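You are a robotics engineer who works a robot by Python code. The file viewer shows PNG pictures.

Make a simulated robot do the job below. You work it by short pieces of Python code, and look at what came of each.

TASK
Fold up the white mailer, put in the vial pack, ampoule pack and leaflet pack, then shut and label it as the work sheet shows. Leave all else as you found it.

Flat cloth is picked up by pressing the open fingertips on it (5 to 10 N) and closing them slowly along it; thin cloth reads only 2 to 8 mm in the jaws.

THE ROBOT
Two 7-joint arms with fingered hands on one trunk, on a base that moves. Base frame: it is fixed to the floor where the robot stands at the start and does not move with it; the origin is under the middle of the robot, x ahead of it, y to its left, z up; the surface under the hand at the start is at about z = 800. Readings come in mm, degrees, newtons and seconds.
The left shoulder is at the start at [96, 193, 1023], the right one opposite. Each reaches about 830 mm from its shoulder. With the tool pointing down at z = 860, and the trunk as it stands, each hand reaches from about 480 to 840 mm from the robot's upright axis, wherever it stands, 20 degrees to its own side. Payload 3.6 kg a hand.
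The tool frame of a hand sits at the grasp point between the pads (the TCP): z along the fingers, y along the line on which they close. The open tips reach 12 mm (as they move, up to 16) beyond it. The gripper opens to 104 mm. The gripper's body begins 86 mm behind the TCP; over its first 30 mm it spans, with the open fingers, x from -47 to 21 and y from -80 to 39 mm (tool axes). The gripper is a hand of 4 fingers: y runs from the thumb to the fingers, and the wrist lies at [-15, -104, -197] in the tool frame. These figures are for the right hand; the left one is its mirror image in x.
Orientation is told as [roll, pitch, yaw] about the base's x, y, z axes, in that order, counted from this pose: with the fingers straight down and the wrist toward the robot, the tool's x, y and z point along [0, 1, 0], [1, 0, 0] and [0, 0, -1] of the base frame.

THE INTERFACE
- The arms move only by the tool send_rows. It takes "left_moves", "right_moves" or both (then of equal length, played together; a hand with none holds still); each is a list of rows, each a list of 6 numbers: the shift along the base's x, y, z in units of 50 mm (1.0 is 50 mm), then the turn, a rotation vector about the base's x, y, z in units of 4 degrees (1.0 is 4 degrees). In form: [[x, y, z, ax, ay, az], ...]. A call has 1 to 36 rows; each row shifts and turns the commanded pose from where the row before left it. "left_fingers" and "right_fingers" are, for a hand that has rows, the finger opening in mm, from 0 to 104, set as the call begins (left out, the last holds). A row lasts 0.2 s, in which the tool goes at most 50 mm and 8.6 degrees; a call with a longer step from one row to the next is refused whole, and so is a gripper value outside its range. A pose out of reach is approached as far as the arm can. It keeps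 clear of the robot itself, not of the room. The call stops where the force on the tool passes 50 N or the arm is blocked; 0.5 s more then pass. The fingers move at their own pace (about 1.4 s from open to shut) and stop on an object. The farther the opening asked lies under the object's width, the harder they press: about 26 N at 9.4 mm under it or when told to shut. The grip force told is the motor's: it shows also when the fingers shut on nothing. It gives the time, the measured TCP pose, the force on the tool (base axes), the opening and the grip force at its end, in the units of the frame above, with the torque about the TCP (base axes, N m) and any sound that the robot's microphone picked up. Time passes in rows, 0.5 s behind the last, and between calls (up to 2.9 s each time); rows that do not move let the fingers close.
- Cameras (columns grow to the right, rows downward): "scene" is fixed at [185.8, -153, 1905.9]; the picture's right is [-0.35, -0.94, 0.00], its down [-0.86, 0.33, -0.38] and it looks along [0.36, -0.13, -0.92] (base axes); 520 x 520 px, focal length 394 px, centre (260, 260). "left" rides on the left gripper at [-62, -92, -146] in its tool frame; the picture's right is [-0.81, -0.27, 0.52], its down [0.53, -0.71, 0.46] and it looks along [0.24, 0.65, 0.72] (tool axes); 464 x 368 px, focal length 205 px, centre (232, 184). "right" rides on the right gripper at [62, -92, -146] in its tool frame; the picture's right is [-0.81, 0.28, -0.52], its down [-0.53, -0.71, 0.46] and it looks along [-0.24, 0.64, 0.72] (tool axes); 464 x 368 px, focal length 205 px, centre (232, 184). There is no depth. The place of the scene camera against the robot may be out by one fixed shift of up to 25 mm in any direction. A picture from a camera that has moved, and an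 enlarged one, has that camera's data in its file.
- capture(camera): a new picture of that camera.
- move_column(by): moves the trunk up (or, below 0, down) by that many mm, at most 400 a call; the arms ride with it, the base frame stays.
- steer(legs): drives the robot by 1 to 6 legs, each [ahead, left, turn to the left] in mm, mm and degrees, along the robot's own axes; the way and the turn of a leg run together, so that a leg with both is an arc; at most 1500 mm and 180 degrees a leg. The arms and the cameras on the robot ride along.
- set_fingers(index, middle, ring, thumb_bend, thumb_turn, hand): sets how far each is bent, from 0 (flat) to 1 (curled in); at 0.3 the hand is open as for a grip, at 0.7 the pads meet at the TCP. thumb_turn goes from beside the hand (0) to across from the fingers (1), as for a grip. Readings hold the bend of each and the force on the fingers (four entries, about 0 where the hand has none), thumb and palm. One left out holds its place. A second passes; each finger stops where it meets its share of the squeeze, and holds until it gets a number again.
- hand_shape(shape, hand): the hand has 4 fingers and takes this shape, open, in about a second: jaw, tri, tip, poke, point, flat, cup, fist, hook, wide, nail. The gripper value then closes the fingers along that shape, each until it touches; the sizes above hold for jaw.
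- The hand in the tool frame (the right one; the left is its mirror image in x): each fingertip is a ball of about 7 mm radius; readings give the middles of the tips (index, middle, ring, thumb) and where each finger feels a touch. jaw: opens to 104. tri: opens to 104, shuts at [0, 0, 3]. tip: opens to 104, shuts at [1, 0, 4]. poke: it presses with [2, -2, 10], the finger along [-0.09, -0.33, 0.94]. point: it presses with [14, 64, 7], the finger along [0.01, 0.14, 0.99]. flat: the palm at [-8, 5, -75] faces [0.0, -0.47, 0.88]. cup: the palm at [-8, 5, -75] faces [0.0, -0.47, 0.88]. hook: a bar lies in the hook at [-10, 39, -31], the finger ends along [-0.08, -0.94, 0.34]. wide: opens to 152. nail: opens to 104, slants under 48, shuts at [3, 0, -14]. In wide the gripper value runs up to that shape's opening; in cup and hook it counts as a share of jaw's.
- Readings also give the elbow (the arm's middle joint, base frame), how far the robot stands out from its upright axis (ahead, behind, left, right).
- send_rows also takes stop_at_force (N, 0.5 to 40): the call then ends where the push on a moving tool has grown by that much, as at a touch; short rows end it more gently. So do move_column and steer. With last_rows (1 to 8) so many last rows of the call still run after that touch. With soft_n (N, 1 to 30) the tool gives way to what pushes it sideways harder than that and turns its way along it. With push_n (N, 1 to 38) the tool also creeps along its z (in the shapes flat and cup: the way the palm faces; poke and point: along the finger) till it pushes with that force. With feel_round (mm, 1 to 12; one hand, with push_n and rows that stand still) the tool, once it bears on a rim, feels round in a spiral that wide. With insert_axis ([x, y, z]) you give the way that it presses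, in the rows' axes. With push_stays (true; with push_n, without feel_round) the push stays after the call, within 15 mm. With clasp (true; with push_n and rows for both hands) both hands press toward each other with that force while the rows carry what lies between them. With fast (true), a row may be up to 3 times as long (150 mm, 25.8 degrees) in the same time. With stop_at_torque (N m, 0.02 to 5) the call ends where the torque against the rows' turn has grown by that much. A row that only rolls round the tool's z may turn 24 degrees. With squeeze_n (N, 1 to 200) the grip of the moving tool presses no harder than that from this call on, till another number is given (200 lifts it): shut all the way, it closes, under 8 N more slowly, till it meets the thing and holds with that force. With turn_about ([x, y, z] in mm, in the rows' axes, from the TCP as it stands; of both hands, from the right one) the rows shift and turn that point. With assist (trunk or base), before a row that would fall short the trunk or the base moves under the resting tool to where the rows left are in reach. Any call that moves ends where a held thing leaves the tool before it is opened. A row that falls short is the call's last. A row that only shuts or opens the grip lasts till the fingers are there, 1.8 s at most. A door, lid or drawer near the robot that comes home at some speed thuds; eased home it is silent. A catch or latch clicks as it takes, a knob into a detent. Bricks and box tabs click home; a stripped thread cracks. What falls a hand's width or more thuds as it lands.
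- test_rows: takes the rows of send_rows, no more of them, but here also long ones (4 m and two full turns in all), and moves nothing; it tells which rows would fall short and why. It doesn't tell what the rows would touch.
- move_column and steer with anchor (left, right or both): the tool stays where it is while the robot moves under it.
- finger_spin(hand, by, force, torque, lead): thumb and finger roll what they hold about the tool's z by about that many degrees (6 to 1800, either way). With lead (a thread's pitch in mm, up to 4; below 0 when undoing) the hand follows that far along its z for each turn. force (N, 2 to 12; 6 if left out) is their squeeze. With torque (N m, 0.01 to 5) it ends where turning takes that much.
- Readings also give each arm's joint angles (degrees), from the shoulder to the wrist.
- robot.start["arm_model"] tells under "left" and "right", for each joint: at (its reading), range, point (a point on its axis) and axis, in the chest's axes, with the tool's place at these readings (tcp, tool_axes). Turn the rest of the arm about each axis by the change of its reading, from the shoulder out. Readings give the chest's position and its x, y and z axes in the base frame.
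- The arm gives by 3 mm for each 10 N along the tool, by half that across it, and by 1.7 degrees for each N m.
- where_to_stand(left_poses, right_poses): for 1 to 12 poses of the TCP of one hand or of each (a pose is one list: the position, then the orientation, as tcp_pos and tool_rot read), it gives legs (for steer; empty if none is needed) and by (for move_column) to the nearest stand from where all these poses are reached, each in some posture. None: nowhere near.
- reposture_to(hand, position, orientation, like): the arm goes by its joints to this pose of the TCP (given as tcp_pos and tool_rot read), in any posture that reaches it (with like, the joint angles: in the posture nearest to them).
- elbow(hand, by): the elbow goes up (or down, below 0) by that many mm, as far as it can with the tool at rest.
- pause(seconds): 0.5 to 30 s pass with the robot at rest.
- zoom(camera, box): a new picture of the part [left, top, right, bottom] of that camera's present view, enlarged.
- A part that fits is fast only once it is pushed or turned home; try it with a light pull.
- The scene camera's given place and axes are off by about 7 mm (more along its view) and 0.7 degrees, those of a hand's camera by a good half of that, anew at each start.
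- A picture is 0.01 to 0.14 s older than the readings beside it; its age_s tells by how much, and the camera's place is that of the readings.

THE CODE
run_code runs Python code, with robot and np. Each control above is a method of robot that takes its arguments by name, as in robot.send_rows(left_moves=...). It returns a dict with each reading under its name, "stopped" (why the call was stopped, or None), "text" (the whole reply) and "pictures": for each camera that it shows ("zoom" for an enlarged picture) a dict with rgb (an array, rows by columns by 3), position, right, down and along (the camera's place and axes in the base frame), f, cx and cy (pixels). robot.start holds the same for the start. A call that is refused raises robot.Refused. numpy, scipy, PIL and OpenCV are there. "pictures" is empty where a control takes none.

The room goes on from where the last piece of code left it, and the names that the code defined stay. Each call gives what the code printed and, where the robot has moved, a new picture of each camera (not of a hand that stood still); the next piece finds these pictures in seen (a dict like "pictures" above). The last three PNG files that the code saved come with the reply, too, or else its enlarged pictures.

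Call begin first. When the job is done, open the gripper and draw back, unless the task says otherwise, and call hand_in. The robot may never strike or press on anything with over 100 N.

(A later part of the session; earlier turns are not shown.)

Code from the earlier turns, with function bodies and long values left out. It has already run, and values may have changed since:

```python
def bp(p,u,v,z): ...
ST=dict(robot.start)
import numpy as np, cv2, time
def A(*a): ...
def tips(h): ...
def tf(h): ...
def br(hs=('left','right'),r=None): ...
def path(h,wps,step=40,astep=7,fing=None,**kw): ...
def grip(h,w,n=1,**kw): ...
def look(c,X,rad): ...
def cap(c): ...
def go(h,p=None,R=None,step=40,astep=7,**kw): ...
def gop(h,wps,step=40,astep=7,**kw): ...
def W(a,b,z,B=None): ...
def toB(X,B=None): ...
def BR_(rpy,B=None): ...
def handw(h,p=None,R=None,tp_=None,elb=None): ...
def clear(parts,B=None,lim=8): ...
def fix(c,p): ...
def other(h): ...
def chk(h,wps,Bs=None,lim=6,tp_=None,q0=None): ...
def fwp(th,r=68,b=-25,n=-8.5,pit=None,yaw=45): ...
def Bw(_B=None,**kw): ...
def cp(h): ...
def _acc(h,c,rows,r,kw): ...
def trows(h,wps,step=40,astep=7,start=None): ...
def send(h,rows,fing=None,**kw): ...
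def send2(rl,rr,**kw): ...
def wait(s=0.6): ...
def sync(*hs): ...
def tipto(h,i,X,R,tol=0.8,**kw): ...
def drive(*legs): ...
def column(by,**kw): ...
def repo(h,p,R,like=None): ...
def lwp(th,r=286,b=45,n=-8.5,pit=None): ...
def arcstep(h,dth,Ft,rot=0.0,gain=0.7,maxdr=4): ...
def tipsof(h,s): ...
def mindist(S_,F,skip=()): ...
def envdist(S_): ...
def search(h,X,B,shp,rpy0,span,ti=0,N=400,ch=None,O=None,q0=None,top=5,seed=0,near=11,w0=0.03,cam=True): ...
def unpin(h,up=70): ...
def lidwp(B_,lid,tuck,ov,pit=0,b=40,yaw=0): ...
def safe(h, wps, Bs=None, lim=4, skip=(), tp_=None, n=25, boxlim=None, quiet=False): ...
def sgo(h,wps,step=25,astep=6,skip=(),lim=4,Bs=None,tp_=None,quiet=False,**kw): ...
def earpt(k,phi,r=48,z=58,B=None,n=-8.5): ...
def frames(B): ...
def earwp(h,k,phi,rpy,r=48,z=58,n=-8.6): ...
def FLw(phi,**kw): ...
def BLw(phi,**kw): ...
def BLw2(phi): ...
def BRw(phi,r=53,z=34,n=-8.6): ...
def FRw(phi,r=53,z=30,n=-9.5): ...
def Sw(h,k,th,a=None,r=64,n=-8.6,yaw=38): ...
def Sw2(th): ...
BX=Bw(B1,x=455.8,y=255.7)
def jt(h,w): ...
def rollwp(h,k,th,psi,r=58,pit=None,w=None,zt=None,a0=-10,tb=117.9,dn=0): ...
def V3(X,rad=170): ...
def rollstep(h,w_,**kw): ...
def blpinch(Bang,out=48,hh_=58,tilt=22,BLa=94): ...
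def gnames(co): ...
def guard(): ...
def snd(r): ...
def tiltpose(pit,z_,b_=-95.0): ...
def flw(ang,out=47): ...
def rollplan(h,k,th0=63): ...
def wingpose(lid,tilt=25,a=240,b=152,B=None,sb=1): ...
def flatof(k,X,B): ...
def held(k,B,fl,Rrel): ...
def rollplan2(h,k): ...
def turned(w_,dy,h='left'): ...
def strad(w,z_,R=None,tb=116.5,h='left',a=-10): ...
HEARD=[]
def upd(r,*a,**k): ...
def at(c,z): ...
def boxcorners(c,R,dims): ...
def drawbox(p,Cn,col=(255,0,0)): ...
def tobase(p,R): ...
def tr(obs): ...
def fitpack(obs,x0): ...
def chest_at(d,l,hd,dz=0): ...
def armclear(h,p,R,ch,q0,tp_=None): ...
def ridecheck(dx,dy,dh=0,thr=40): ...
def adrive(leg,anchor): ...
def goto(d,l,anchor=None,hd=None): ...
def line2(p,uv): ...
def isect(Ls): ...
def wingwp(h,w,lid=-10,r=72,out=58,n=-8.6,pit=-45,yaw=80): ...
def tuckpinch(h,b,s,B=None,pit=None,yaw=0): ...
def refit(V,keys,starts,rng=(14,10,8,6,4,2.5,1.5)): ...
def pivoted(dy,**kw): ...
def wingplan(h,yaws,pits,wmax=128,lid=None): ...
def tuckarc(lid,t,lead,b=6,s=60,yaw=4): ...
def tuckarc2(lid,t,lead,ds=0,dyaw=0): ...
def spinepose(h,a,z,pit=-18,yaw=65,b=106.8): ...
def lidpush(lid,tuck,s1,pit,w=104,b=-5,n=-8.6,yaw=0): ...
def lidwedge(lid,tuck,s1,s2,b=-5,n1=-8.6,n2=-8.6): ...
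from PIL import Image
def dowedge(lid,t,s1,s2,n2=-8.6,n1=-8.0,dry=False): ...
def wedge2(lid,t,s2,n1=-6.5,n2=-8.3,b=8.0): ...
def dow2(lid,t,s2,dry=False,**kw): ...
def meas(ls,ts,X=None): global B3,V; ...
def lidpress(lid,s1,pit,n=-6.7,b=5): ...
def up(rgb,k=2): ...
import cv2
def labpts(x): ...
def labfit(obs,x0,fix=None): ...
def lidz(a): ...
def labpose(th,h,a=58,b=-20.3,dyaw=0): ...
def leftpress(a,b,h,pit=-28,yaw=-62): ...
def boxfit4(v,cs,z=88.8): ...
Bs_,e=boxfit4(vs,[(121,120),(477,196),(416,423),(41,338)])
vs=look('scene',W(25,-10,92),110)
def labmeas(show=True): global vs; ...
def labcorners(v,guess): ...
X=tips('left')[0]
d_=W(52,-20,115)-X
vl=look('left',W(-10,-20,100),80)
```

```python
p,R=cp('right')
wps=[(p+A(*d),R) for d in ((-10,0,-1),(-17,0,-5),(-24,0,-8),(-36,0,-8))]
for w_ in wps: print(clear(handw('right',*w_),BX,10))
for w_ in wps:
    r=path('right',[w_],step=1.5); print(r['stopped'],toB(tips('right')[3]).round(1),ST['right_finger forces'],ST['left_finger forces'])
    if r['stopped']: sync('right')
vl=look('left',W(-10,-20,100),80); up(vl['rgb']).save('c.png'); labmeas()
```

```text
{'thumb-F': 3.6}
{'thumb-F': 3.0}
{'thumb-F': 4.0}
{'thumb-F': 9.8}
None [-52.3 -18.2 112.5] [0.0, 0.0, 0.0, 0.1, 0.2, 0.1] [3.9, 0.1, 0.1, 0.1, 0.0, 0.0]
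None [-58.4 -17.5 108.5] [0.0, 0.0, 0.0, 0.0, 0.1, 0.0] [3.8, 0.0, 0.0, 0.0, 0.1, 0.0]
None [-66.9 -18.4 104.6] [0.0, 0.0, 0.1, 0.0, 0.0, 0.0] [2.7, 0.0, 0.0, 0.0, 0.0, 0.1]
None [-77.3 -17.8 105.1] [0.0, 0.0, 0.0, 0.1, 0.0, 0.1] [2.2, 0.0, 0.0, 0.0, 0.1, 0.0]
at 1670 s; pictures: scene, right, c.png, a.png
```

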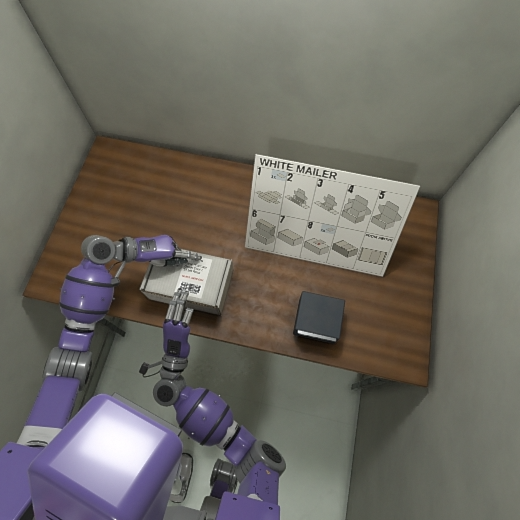

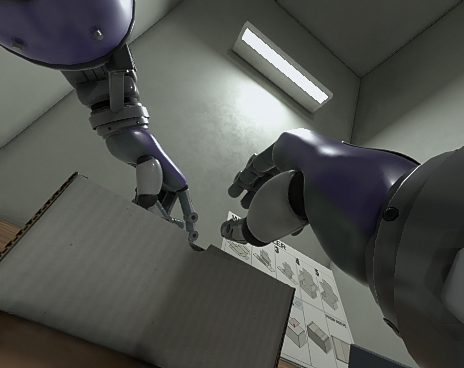

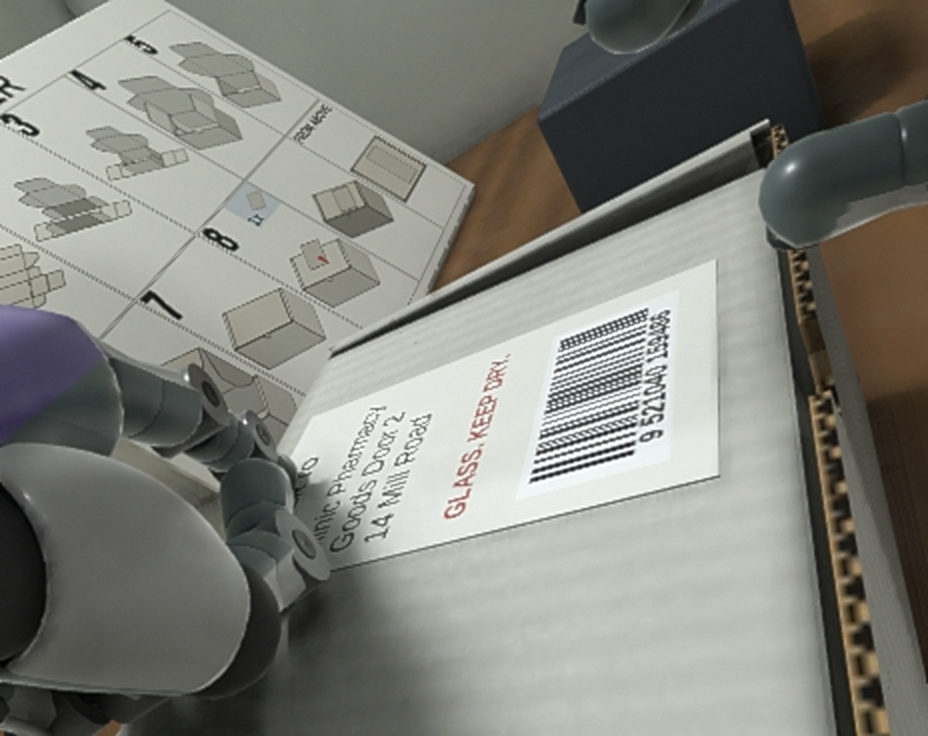

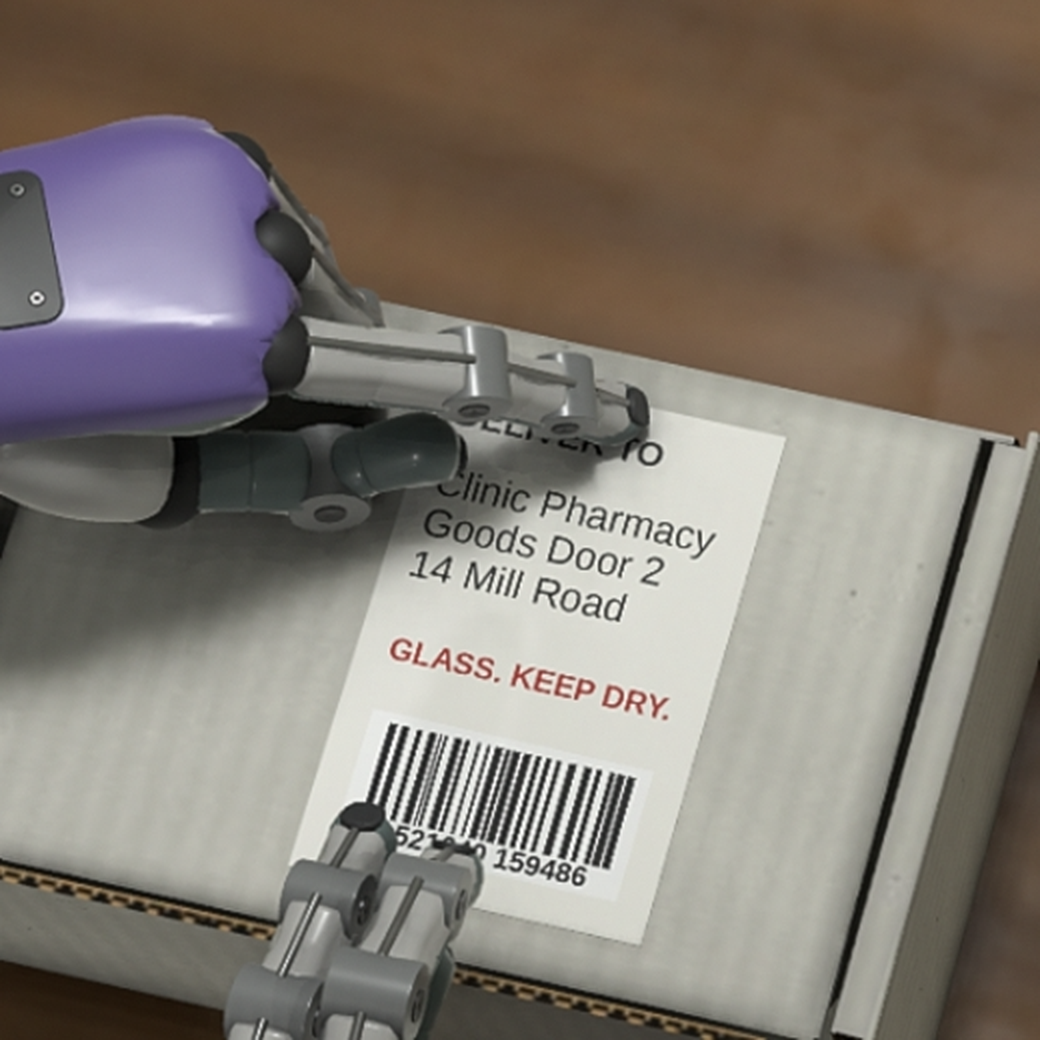

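```python
print([toB(bp(vs,c[0]/2,c[1]/2,Bs_['z']+h),Bs_).round(1)[:2].tolist() for c,h in zip([(786,436),(641,944),(288,866)],(89.8,83.8,83.8))])
p,R=cp('right'); r=gop('right',[(p+A(-25,0,10),R),(p+A(-50,-10,50),R)],step=15)
for i in range(6):
    r=send('left',[[0,0,-0.02,0,0,0]]*2); print(toB(tips('left')[0]).round(1),ST['left_finger forces'],np.round(tf('left'),1))
    if ST['left_finger forces'][0]+ST['left_finger forces'][4]>9: break
r=wait(1); labmeas()
```

```text
[[57.8, -57.6], [-56.4, -57.3], [-56.7, 19.1]]
[ 53.5 -20.6  92.5] [4.2, 0.0, 0.0, 0.0, 0.0, 0.1] [-0.2  1.2  4.2]
[ 53.  -21.3  92.8] [5.4, 0.1, 0.0, 0.0, 0.0, 0.1] [0.  1.4 5.7]
[ 53.5 -22.1  92. ] [8.1, 0.1, 0.1, 0.0, 0.1, 0.1] [-0.5  2.3  8.1]
[ 54.1 -20.8  92.9] [9.5, 0.0, 0.1, 0.1, 0.0, 0.1] [-0.9  3.4  9.4]
at 1676 s; pictures: scene, right, left, a.png
```

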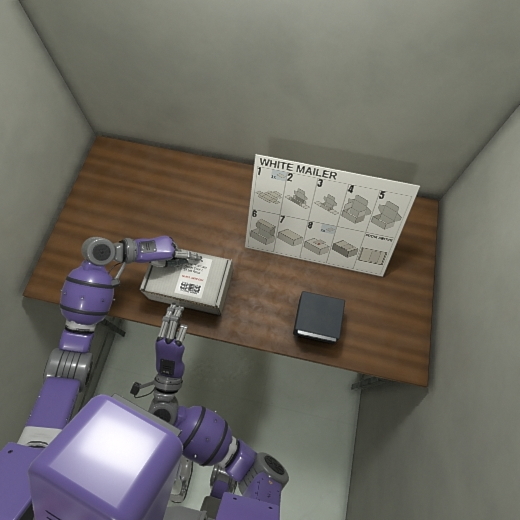

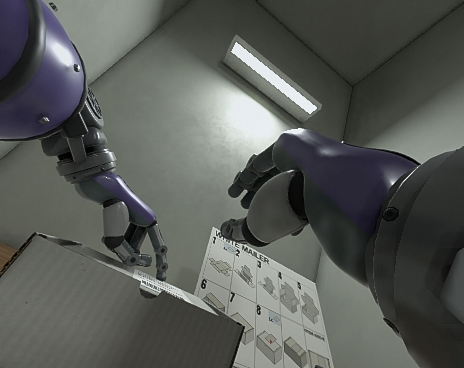

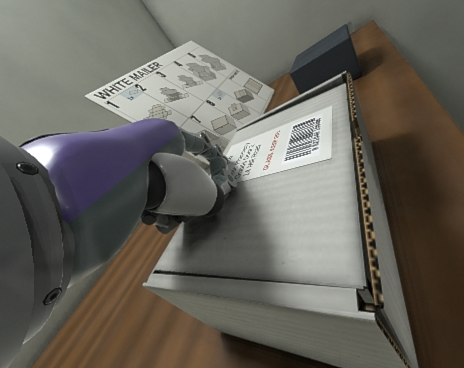

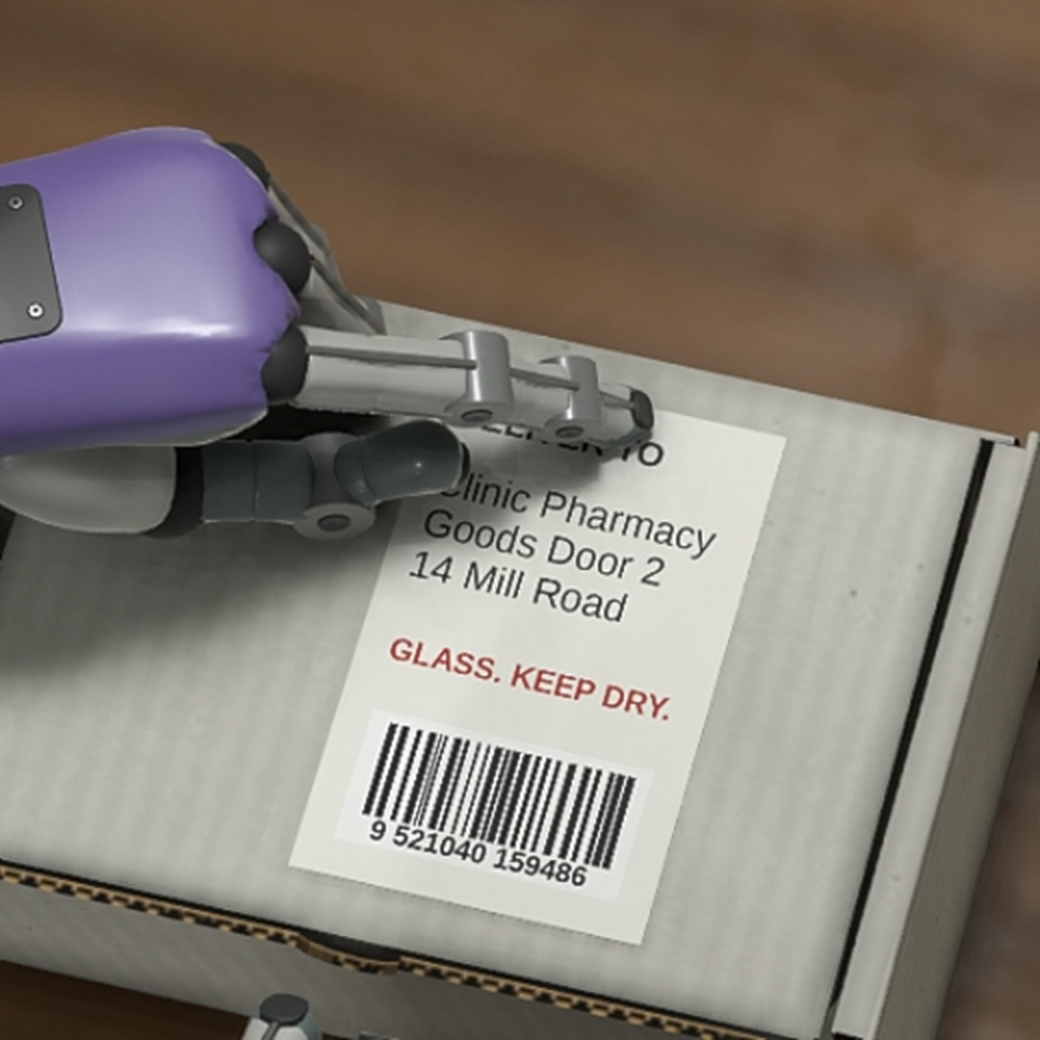

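```python
r=sgo('right',[(A(400,130,1000),BR_([0,-70,0])),(A(430,10,1010),BR_([0,-55,10]))],lim=10,step=25); br('right')
def presspt(a,b,F=8):
    r=go('left',cp('left')[0]+A(0,0,17),step=9)
    w_=leftpress(a,b,9,pit=-19)
    assert safe('left',[w_],lim=2,quiet=True)
    r=gop('left',[w_],step=20)
    r=send('left',[[0,0,-0.04,0,0,0]]*12,stop_at_force=F)
    for i in range(4):
        if ST['left_finger forces'][0]>F-0.5: break
        r=send('left',[[0,0,-0.03,0,0,0],[0]*6])
    r=wait(0.6)
    print((a,b),toB(tips('left')[0]).round(1),ST['left_finger forces'],np.round(tf('left'),1))
for a_,b_ in ((0,-19),(-46,-19)): presspt(a_,b_)
labmeas()
```

```text
right near: {} q_end [  40   46  -30  144  157   53 -119]
right hand would fall short: row 8, 9 (row 8: joint 4 at its end (1 is at the shoulder); short by 24.0 mm and 4.0 degrees; the last pose is in reach with the trunk moved by 50.0 mm; with assist the robot looks for a place from which the rows are in reach)
Traceback (most recent call last):
  File "code297", line 1, in <module>
    r=sgo('right',[(A(400,130,1000),BR_([0,-70,0])),(A(430,10,1010),BR_([0,-55,10]))],lim=10,step=25); br('right')
  File "code66", line 24, in sgo
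    return gop(h,wps,step,astep,**kw)
AssertionError: not in reach
at 1676 s; pictures: scene
```

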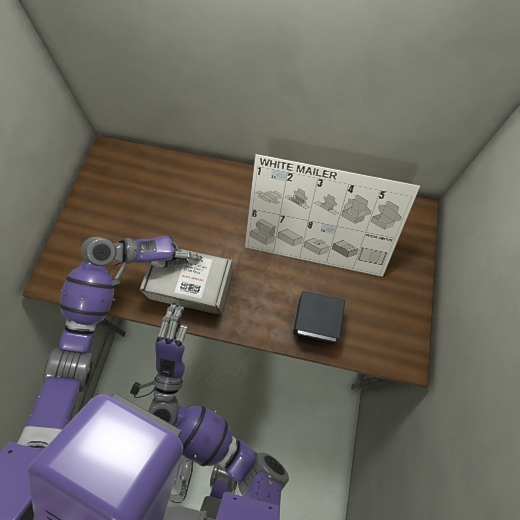

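```python
r=sgo('right',[(A(420,130,975),BR_([0,-74,0])),(A(470,20,965),BR_([0,-70,0]))],lim=10,step=25); br('right')
def presspt(a,b,F=8):
    r=go('left',cp('left')[0]+A(0,0,17),step=9)
    w_=leftpress(a,b,9,pit=-19)
    assert safe('left',[w_],lim=2,quiet=True)
    r=gop('left',[w_],step=20)
    r=send('left',[[0,0,-0.04,0,0,0]]*12,stop_at_force=F)
    for i in range(4):
        if ST['left_finger forces'][0]>F-0.5: break
        r=send('left',[[0,0,-0.03,0,0,0],[0]*6])
    r=wait(0.6)
    print((a,b),toB(tips('left')[0]).round(1),ST['left_finger forces'],np.round(tf('left'),1))
for a_,b_ in ((0,-19),(-46,-19)): presspt(a_,b_)
labmeas()
```

```text
right near: {} q_end [ 42  38 -46 127 114  56 -95]
t=1678.6 stopped=None
  !right joints allow a turn about the tool's z of: [120.0, -80.0]
  !stops so far: 1, the hardest at 51 N
 r p=[469.9  19.3 967.9] rpy=[ -0.3 -70.2   0.5] F=[-0.  -0.1  0.3] w=28.4 g=0.0 elb=[  90. -232.  897.] ff=[0.0, 0.1, 0.0, 0.0, 0.0, 0.1] q=[ 43  39 -47 127 114  57 -94]
Traceback (most recent call last):
  File "code298", line 13, in <module>
    for a_,b_ in ((0,-19),(-46,-19)): presspt(a_,b_)
                                      ~~~~~~~^^^^^^^
  File "code298", line 5, in presspt
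    assert safe('left',[w_],lim=2,quiet=True)
           ~~~~^^^^^^^^^^^^^^^^^^^^^^^^^^^^^^
AssertionError
at 1679 s; pictures: scene, right, left
```

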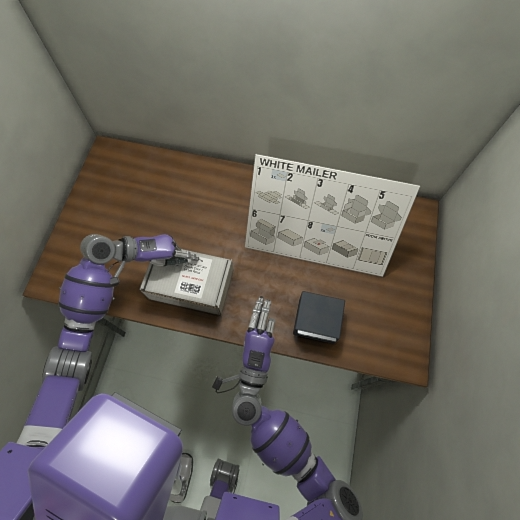

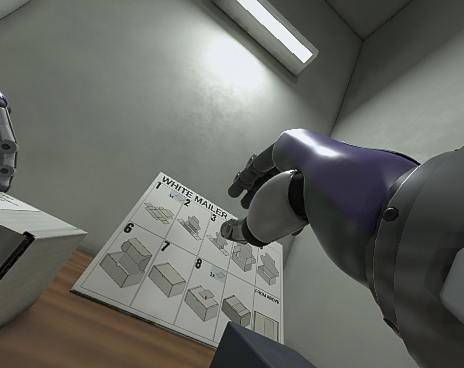

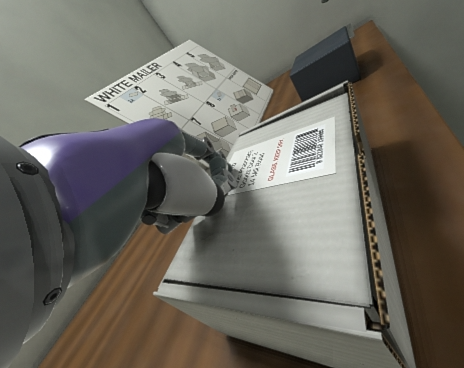

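```python
def liftleft(h=14):
    Xb=toB(tips('left')[0]); p,R=cp('left'); t=np.array(ST['left_fingertips'])[0]
    dz=W(0,0,lidz(Xb[0])+7+h)[2]-(p+R@t)[2]
    return go('left',p+A(0,0,dz),step=8)
def presspt(a,b,F=8):
    liftleft()
    w_=leftpress(a,b,10,pit=-19)
    assert safe('left',[w_],lim=2,quiet=True)
    r=gop('left',[w_],step=20)
    r=send('left',[[0,0,-0.04,0,0,0]]*14,stop_at_force=F)
    for i in range(4):
        if ST['left_finger forces'][0]>F-0.5: break
        r=send('left',[[0,0,-0.04,0,0,0],[0]*6])
    r=wait(0.6)
    print((a,b),toB(tips('left')[0]).round(1),ST['left_finger forces'],np.round(tf('left'),1))
for a_,b_ in ((0,-19),(-44,-19)): presspt(a_,b_)
labmeas()
```

```text
(0, -19) [ -1.  -19.2  90.1] [8.9, 0.0, 0.1, 0.0, 0.0, 0.1] [ 0.9 -0.8  8.3]
(-44, -19) [-42.4 -22.   89.1] [9.0, 0.1, 0.0, 0.0, 1.6, 0.1] [-1.6  0.4  9.7]
at 1695 s; pictures: scene, left, a.png
```

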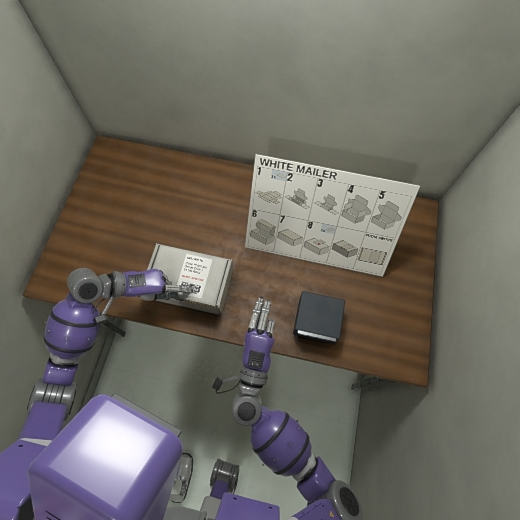

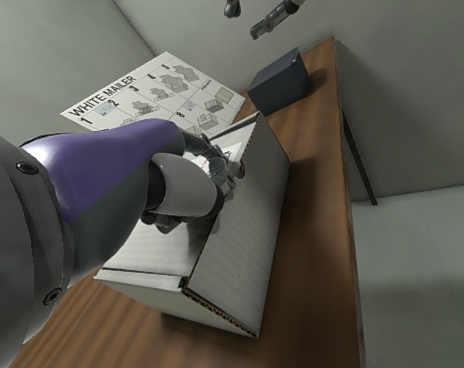

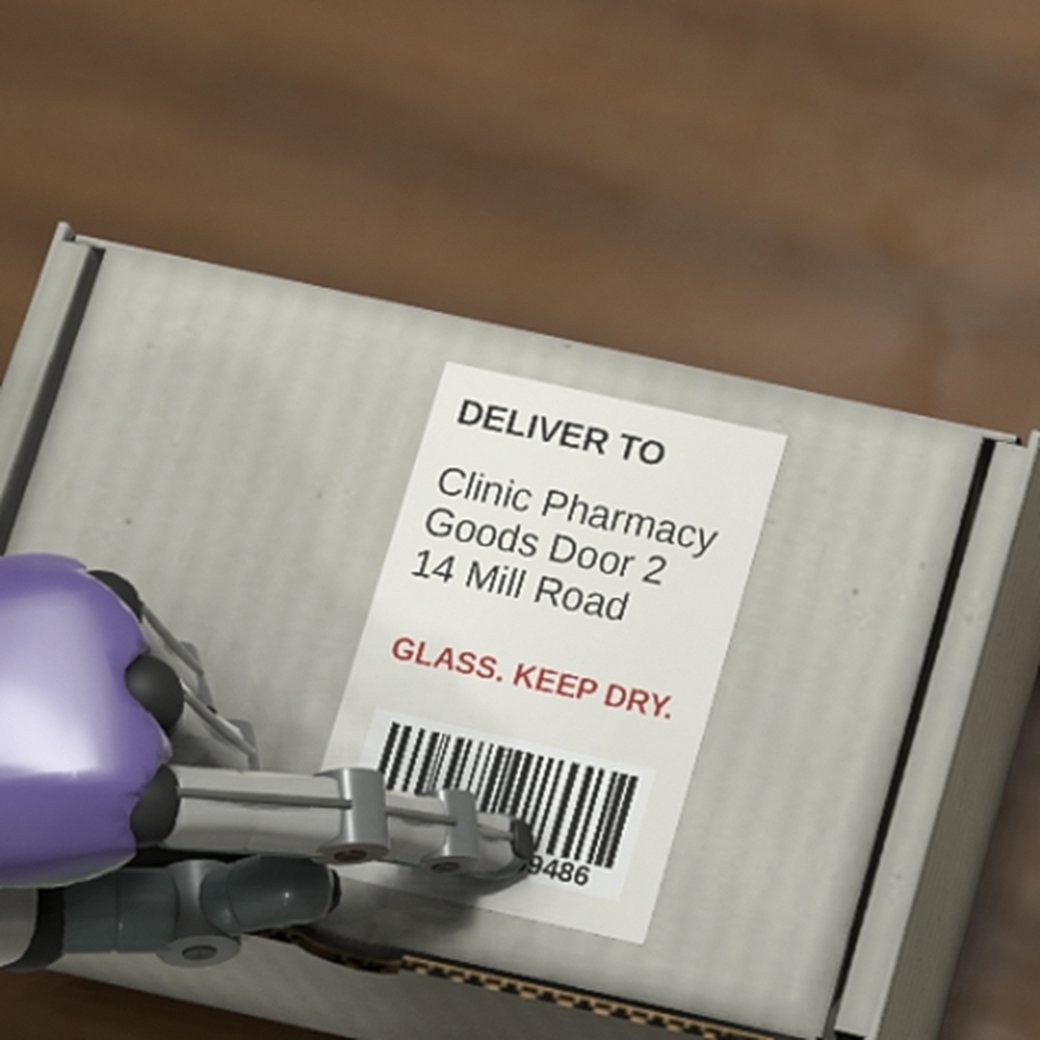

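```python
def presspt(a,b,F=8,pit=-12):
    liftleft()
    w_=leftpress(a,b,10,pit=pit)
    assert safe('left',[w_],lim=2,quiet=True)
    r=gop('left',[w_],step=20)
    r=send('left',[[0,0,-0.04,0,0,0]]*14,stop_at_force=F)
    for i in range(4):
        if ST['left_finger forces'][0]>F-0.5: break
        r=send('left',[[0,0,-0.04,0,0,0],[0]*6])
    r=wait(0.6)
    print((a,b),toB(tips('left')[0]).round(1),ST['left_finger forces'],np.round(tf('left'),1))
for a_,b_ in ((-46,-45),(-46,9),(-22,-19),(0,9),(0,-45),(24,-19),(47,-45),(47,9)): presspt(a_,b_)
liftleft(45); labmeas()
```

```text
(-46, -45) [-42.5 -47.5  86.3] [9.2, 0.0, 0.0, 0.0, 0.0, 0.0] [-0.6  1.1  8.8]
(-46, 9) [-48.2   9.4  87.9] [8.2, 0.0, 0.0, 0.1, 0.0, 0.0] [-1.5  1.   8.8]
(-22, -19) [-19.8 -20.7  89.4] [9.7, 0.0, 0.0, 0.1, 0.0, 0.0] [-0.7  1.4  9.6]
(0, 9) [ 0.6  8.2 90.9] [9.0, 0.0, 0.1, 0.1, 0.0, 0.1] [-0.9  0.5  8.9]
(0, -45) [ -0.7 -49.2  91. ] [8.2, 0.0, 0.0, 0.0, 0.1, 0.0] [-2.   0.5  8.6]
(24, -19) [ 25.1 -24.7  92.9] [9.1, 0.0, 0.0, 0.0, 0.0, 0.0] [-1.5  1.3  7.6]
(47, -45) [ 48.5 -47.1  92.9] [9.6, 0.0, 0.1, 0.0, 0.0, 0.0] [0.6 1.6 9.3]
(47, 9) [45.   5.5 92.7] [7.8, 0.0, 0.0, 0.1, 0.0, 0.1] [-0.4 -0.1  7.7]
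at 1754 s; pictures: scene, left, a.png
```

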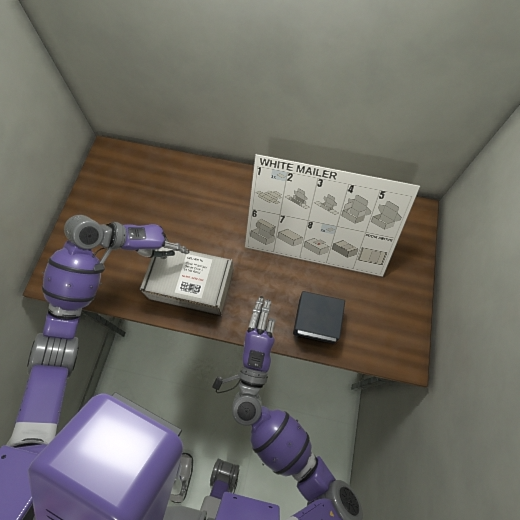

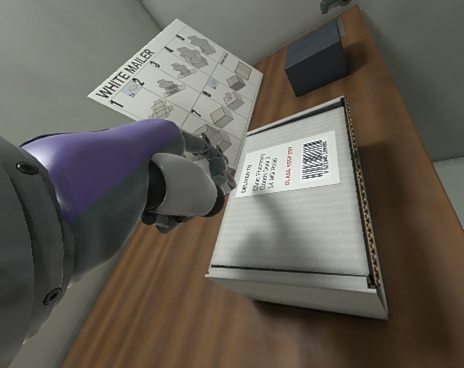

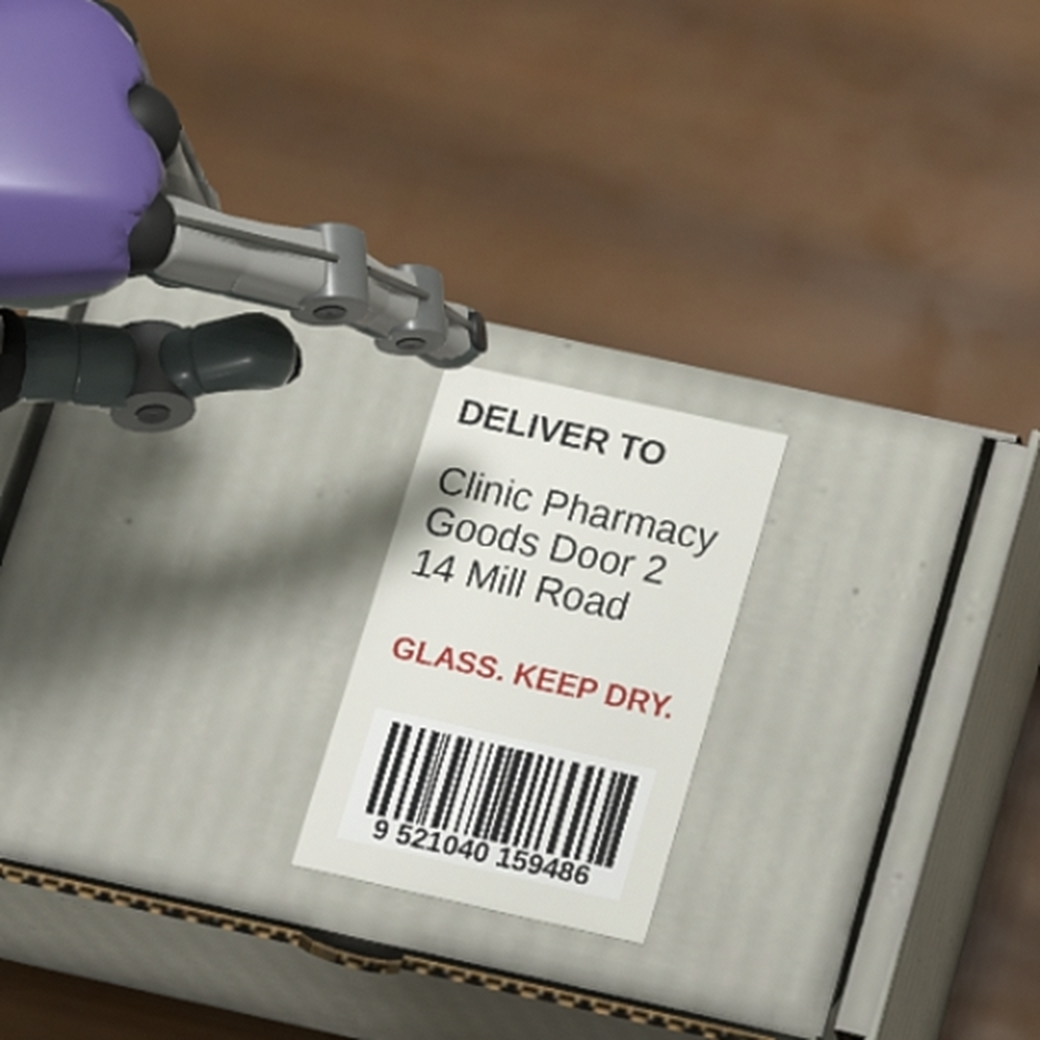

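```python
vs_a=vs
r=gop('left',[leftpress(0,-15,8,pit=-14)],step=15)
r=send('left',[[0,0,-0.03,0,0,0]]*14,stop_at_force=2.0); print(toB(tips('left')[0]).round(1),ST['left_finger forces'])
for i in range(4):
    r=send('left',[[0.02,0,0,0,0,0]]*3); print(toB(tips('left')[0]).round(1),ST['left_finger forces'][0],np.round(tf('left'),1))
liftleft(30)
r=sgo('left',[(A(520,430,985),BR_([0,-30,-55]))],lim=8,step=25)
labmeas()
g0=cv2.cvtColor(vs_a['rgb'],cv2.COLOR_RGB2GRAY).astype(np.float32); g1=cv2.cvtColor(vs['rgb'],cv2.COLOR_RGB2GRAY).astype(np.float32)
for nm,(x0,y0,x1,y1) in (('label',(165,345,335,455)),('box rim',(400,200,520,330)),('front',(130,455,330,515))):
    w_=cv2.createHanningWindow((x1-x0,y1-y0),cv2.CV_32F); print(nm,np.round(cv2.phaseCorrelate(g0[y0:y1,x0:x1].copy(),g1[y0:y1,x0:x1].copy(),w_)[0],2))
```

```text
[ -1.1 -15.2  91.2] [1.4, 0.0, 0.1, 0.1, 0.0, 0.0]
[  4.4 -15.2  92.8] 0.9 [-0.8 -0.5  1.6]
[  4.4 -11.4  91. ] 1.6 [-1.1 -0.5  1.2]
[ 7.5 -9.6 93.3] 1.7 [-0.6 -0.2  1.8]
[  9.5 -10.   93.1] 1.4 [-0.1 -0.6  1. ]
left near: {} q_end [ 68  39   4  81  91 -83 -50]
label [ 0. -0.]
box rim [-0.   0.5]
front [-0. -0.]
at 1765 s; pictures: scene, left, a.png
```

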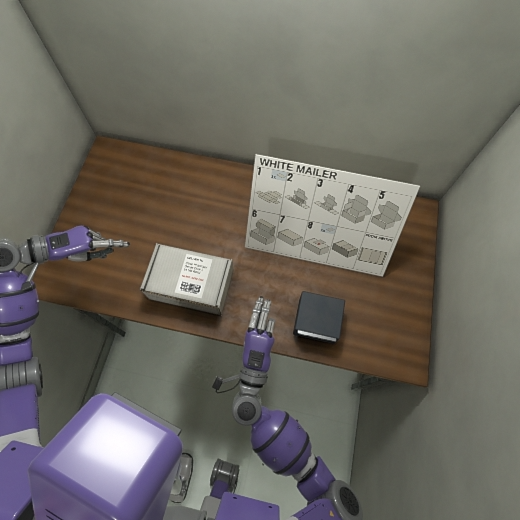

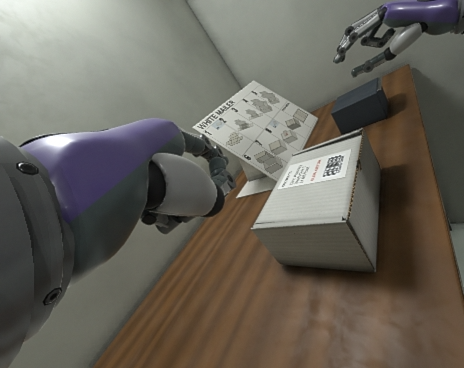

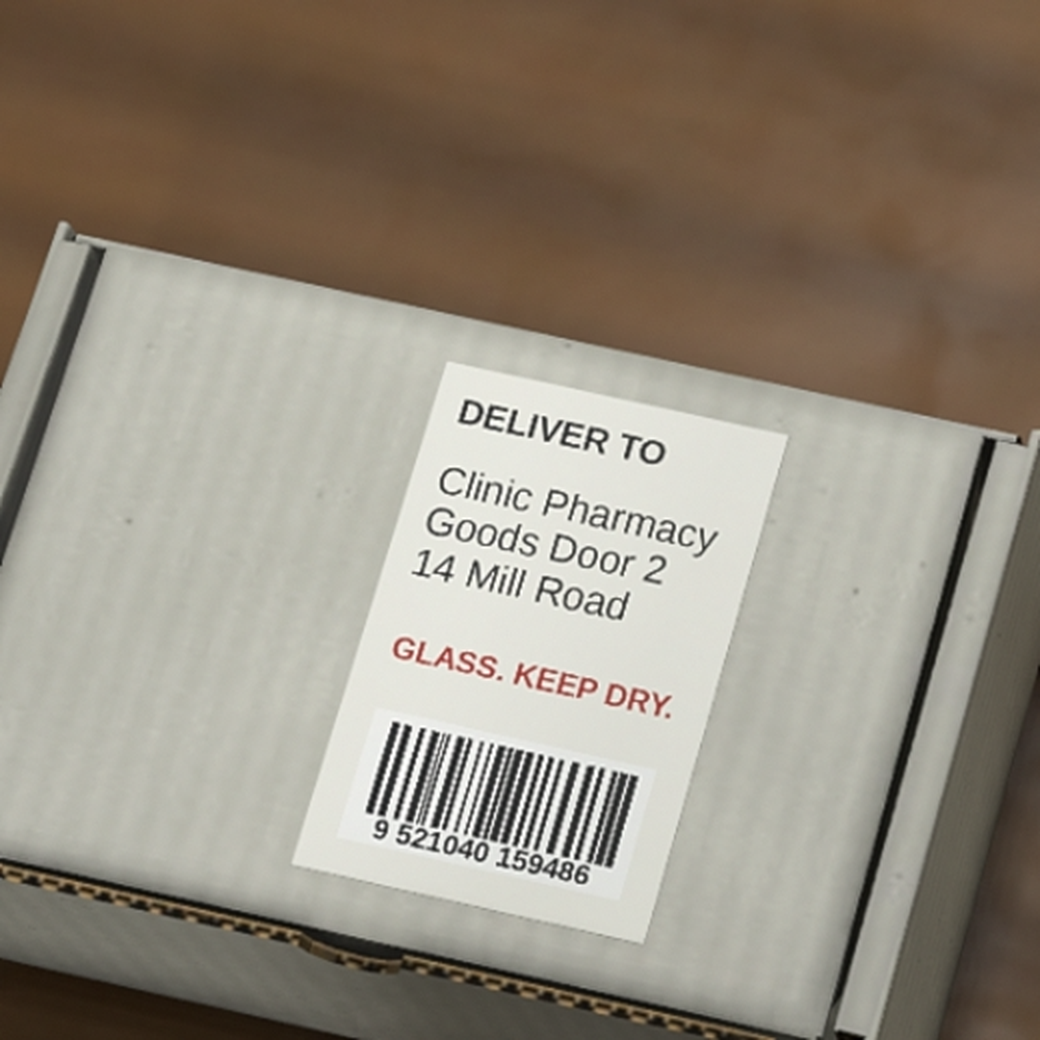

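```python
r=sgo('left',[(A(470,455,1010),BR_([0,-42,-35]))],lim=8,step=25)
r=sgo('right',[(A(470,-10,1005),BR_([0,-62,0]))],lim=8,step=25)
for h in ('left','right'):
    upd(robot.hand_shape(shape='jaw',hand=h)); grip(h,100,3,squeeze_n=200); br(h)
r=wait(10)
s0=robot.start['pictures']['scene']['rgb']; s1=cap('scene')['rgb']
Image.fromarray(np.hstack([s0,s1])).resize((1560,780),Image.LANCZOS).save('a.png')
vs0=look('scene',W(0,0,70),150); up(vs0['rgb']).save('b.png')
vr=look('right',W(0,0,50),140); vl=look('left',W(0,0,50),140); Image.fromarray(np.hstack([vl['rgb'],vr['rgb']])).save('c.png')
g0=cv2.cvtColor(s0,cv2.COLOR_RGB2GRAY).astype(np.float32); g1=cv2.cvtColor(s1,cv2.COLOR_RGB2GRAY).astype(np.float32)
for nm,(x0,y0,x1,y1) in (('sheet',(250,150,420,250)),('dispenser',(290,285,350,305))):
    w_=cv2.createHanningWindow((x1-x0,y1-y0),cv2.CV_32F); print(nm,np.round(cv2.phaseCorrelate(g0[y0:y1,x0:x1].copy(),g1[y0:y1,x0:x1].copy(),w_)[0],2))
print(HEARD)
```

```text
left near: {} q_end [ 44  35  26 109  84 -70 -35]
right near: {} q_end [  48   46  -41  137  139   62 -107]
t=1769.2 stopped=None
  !left joints allow a turn about the tool's z of: [160.0, -100.0]
  !stops so far: 1, the hardest at 51 N
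 l p=[ 472.3  455.3 1009.1] rpy=[  0.  -41.9 -34.8] F=[-0.5 -0.5  1. ] w=93.2 g=0.1 elb=[ 99. 513. 902.] ff=[0.1, 0.0, 0.0, 0.0, 0.1, 0.0] q=[ 45  34  26 108  82 -72 -35]
t=1771.5 stopped=None
  !right joints allow a turn about the tool's z of: [120.0, -50.0]
  !stops so far: 1, the hardest at 51 N
 r p=[ 470.9  -11.4 1006.7] rpy=[ -0.2 -62.4   0.4] F=[-1.1  0.1 -0.1] w=97.8 g=0.1 elb=[ 101. -264.  933.] ff=[0.1, 0.0, 0.0, 0.0, 0.1, 0.0] q=[  48   46  -42  137  139   62 -107]
sheet [ 0. -0.]
dispenser [24.  -6.7]
[]
at 1786 s; pictures: scene, right, left, a.png, b.png, c.png
```

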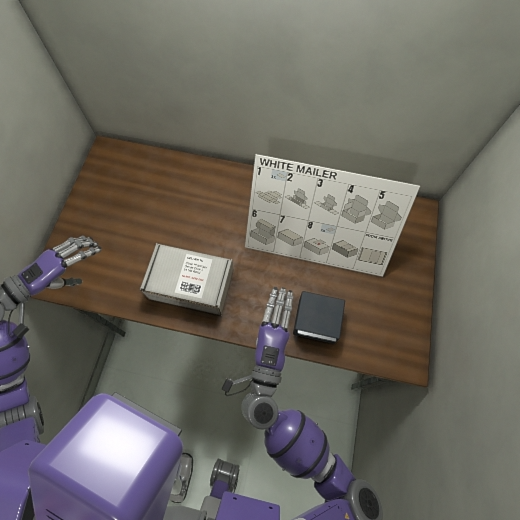

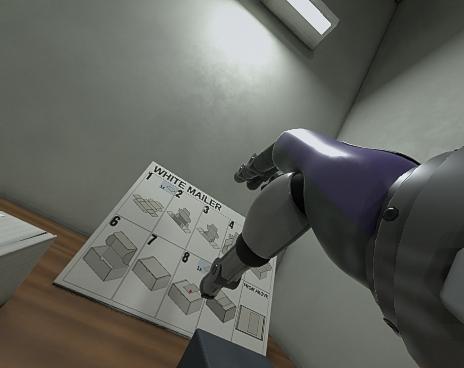

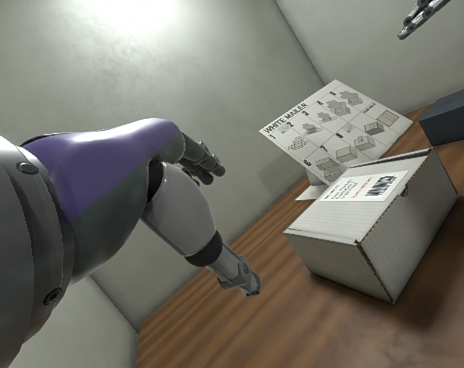

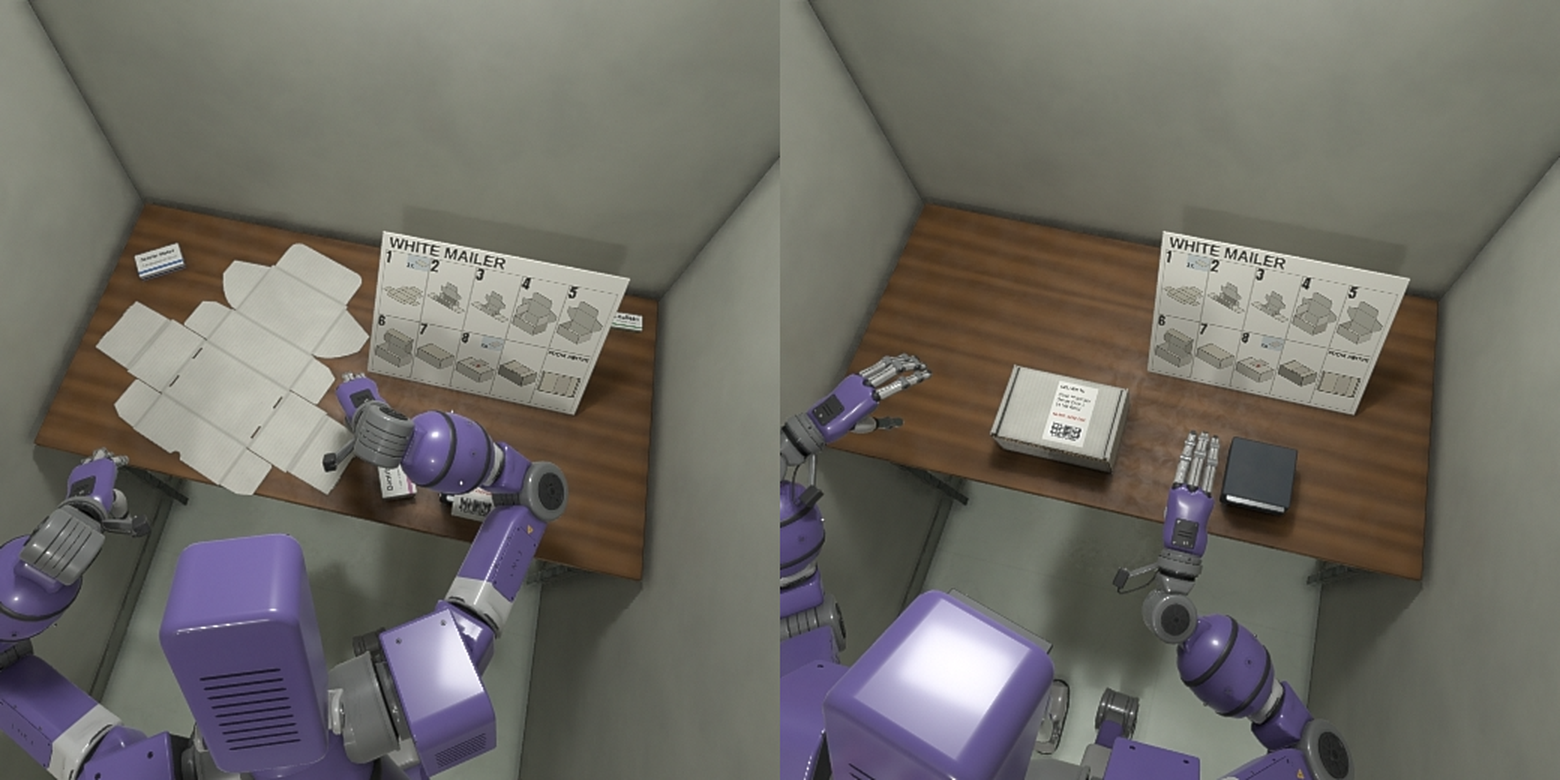

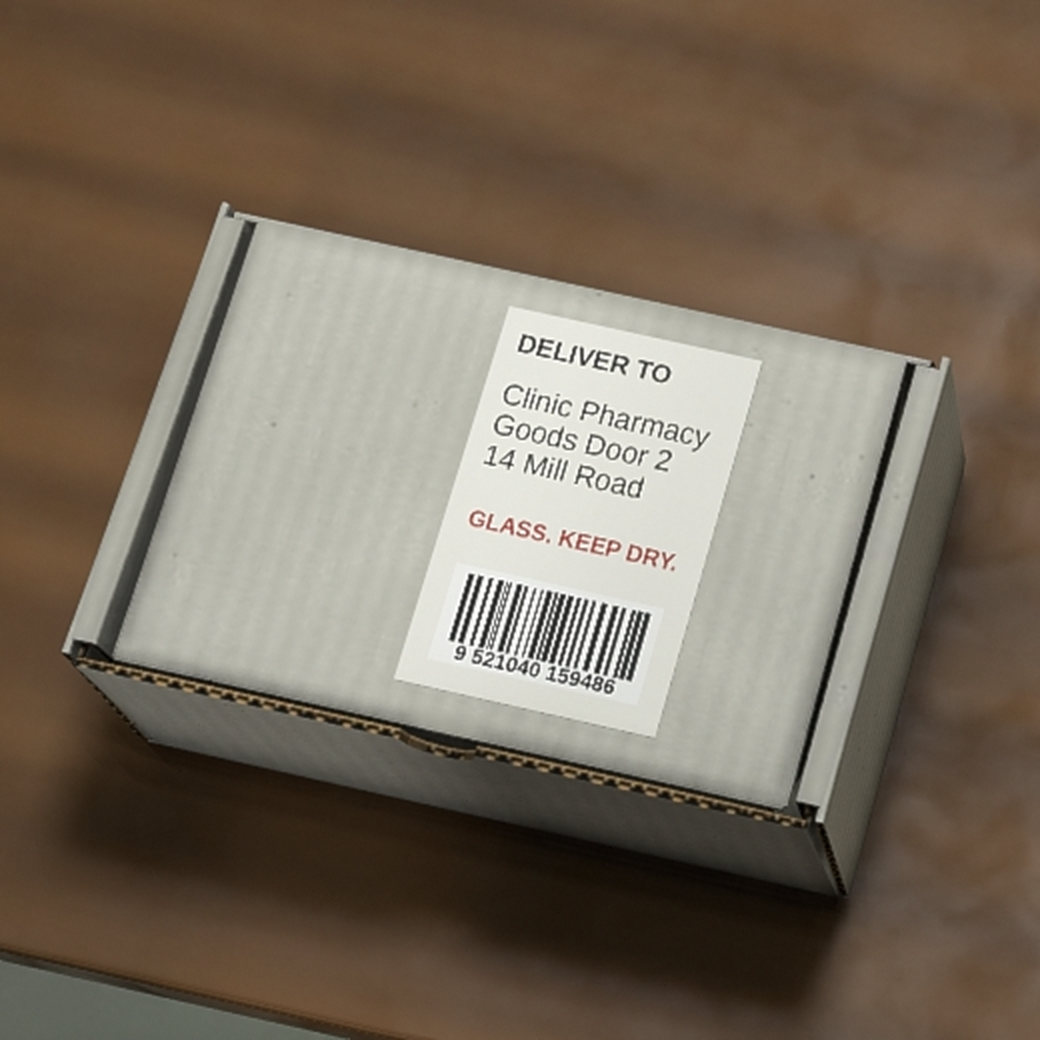

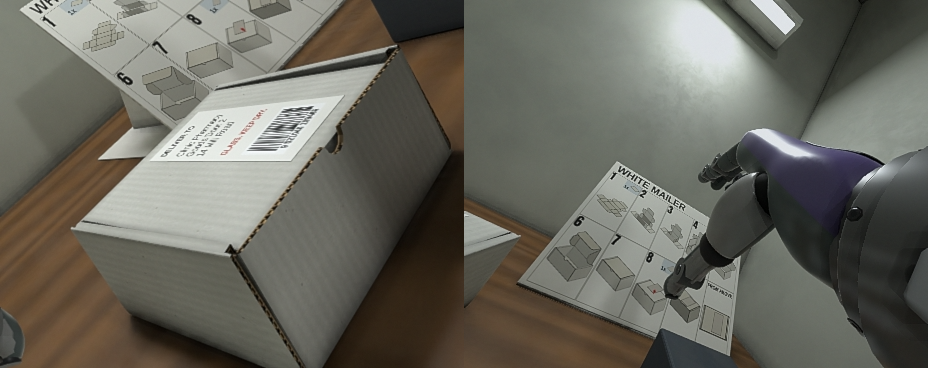

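Request:
hand_in()

```text
Handed in.
```

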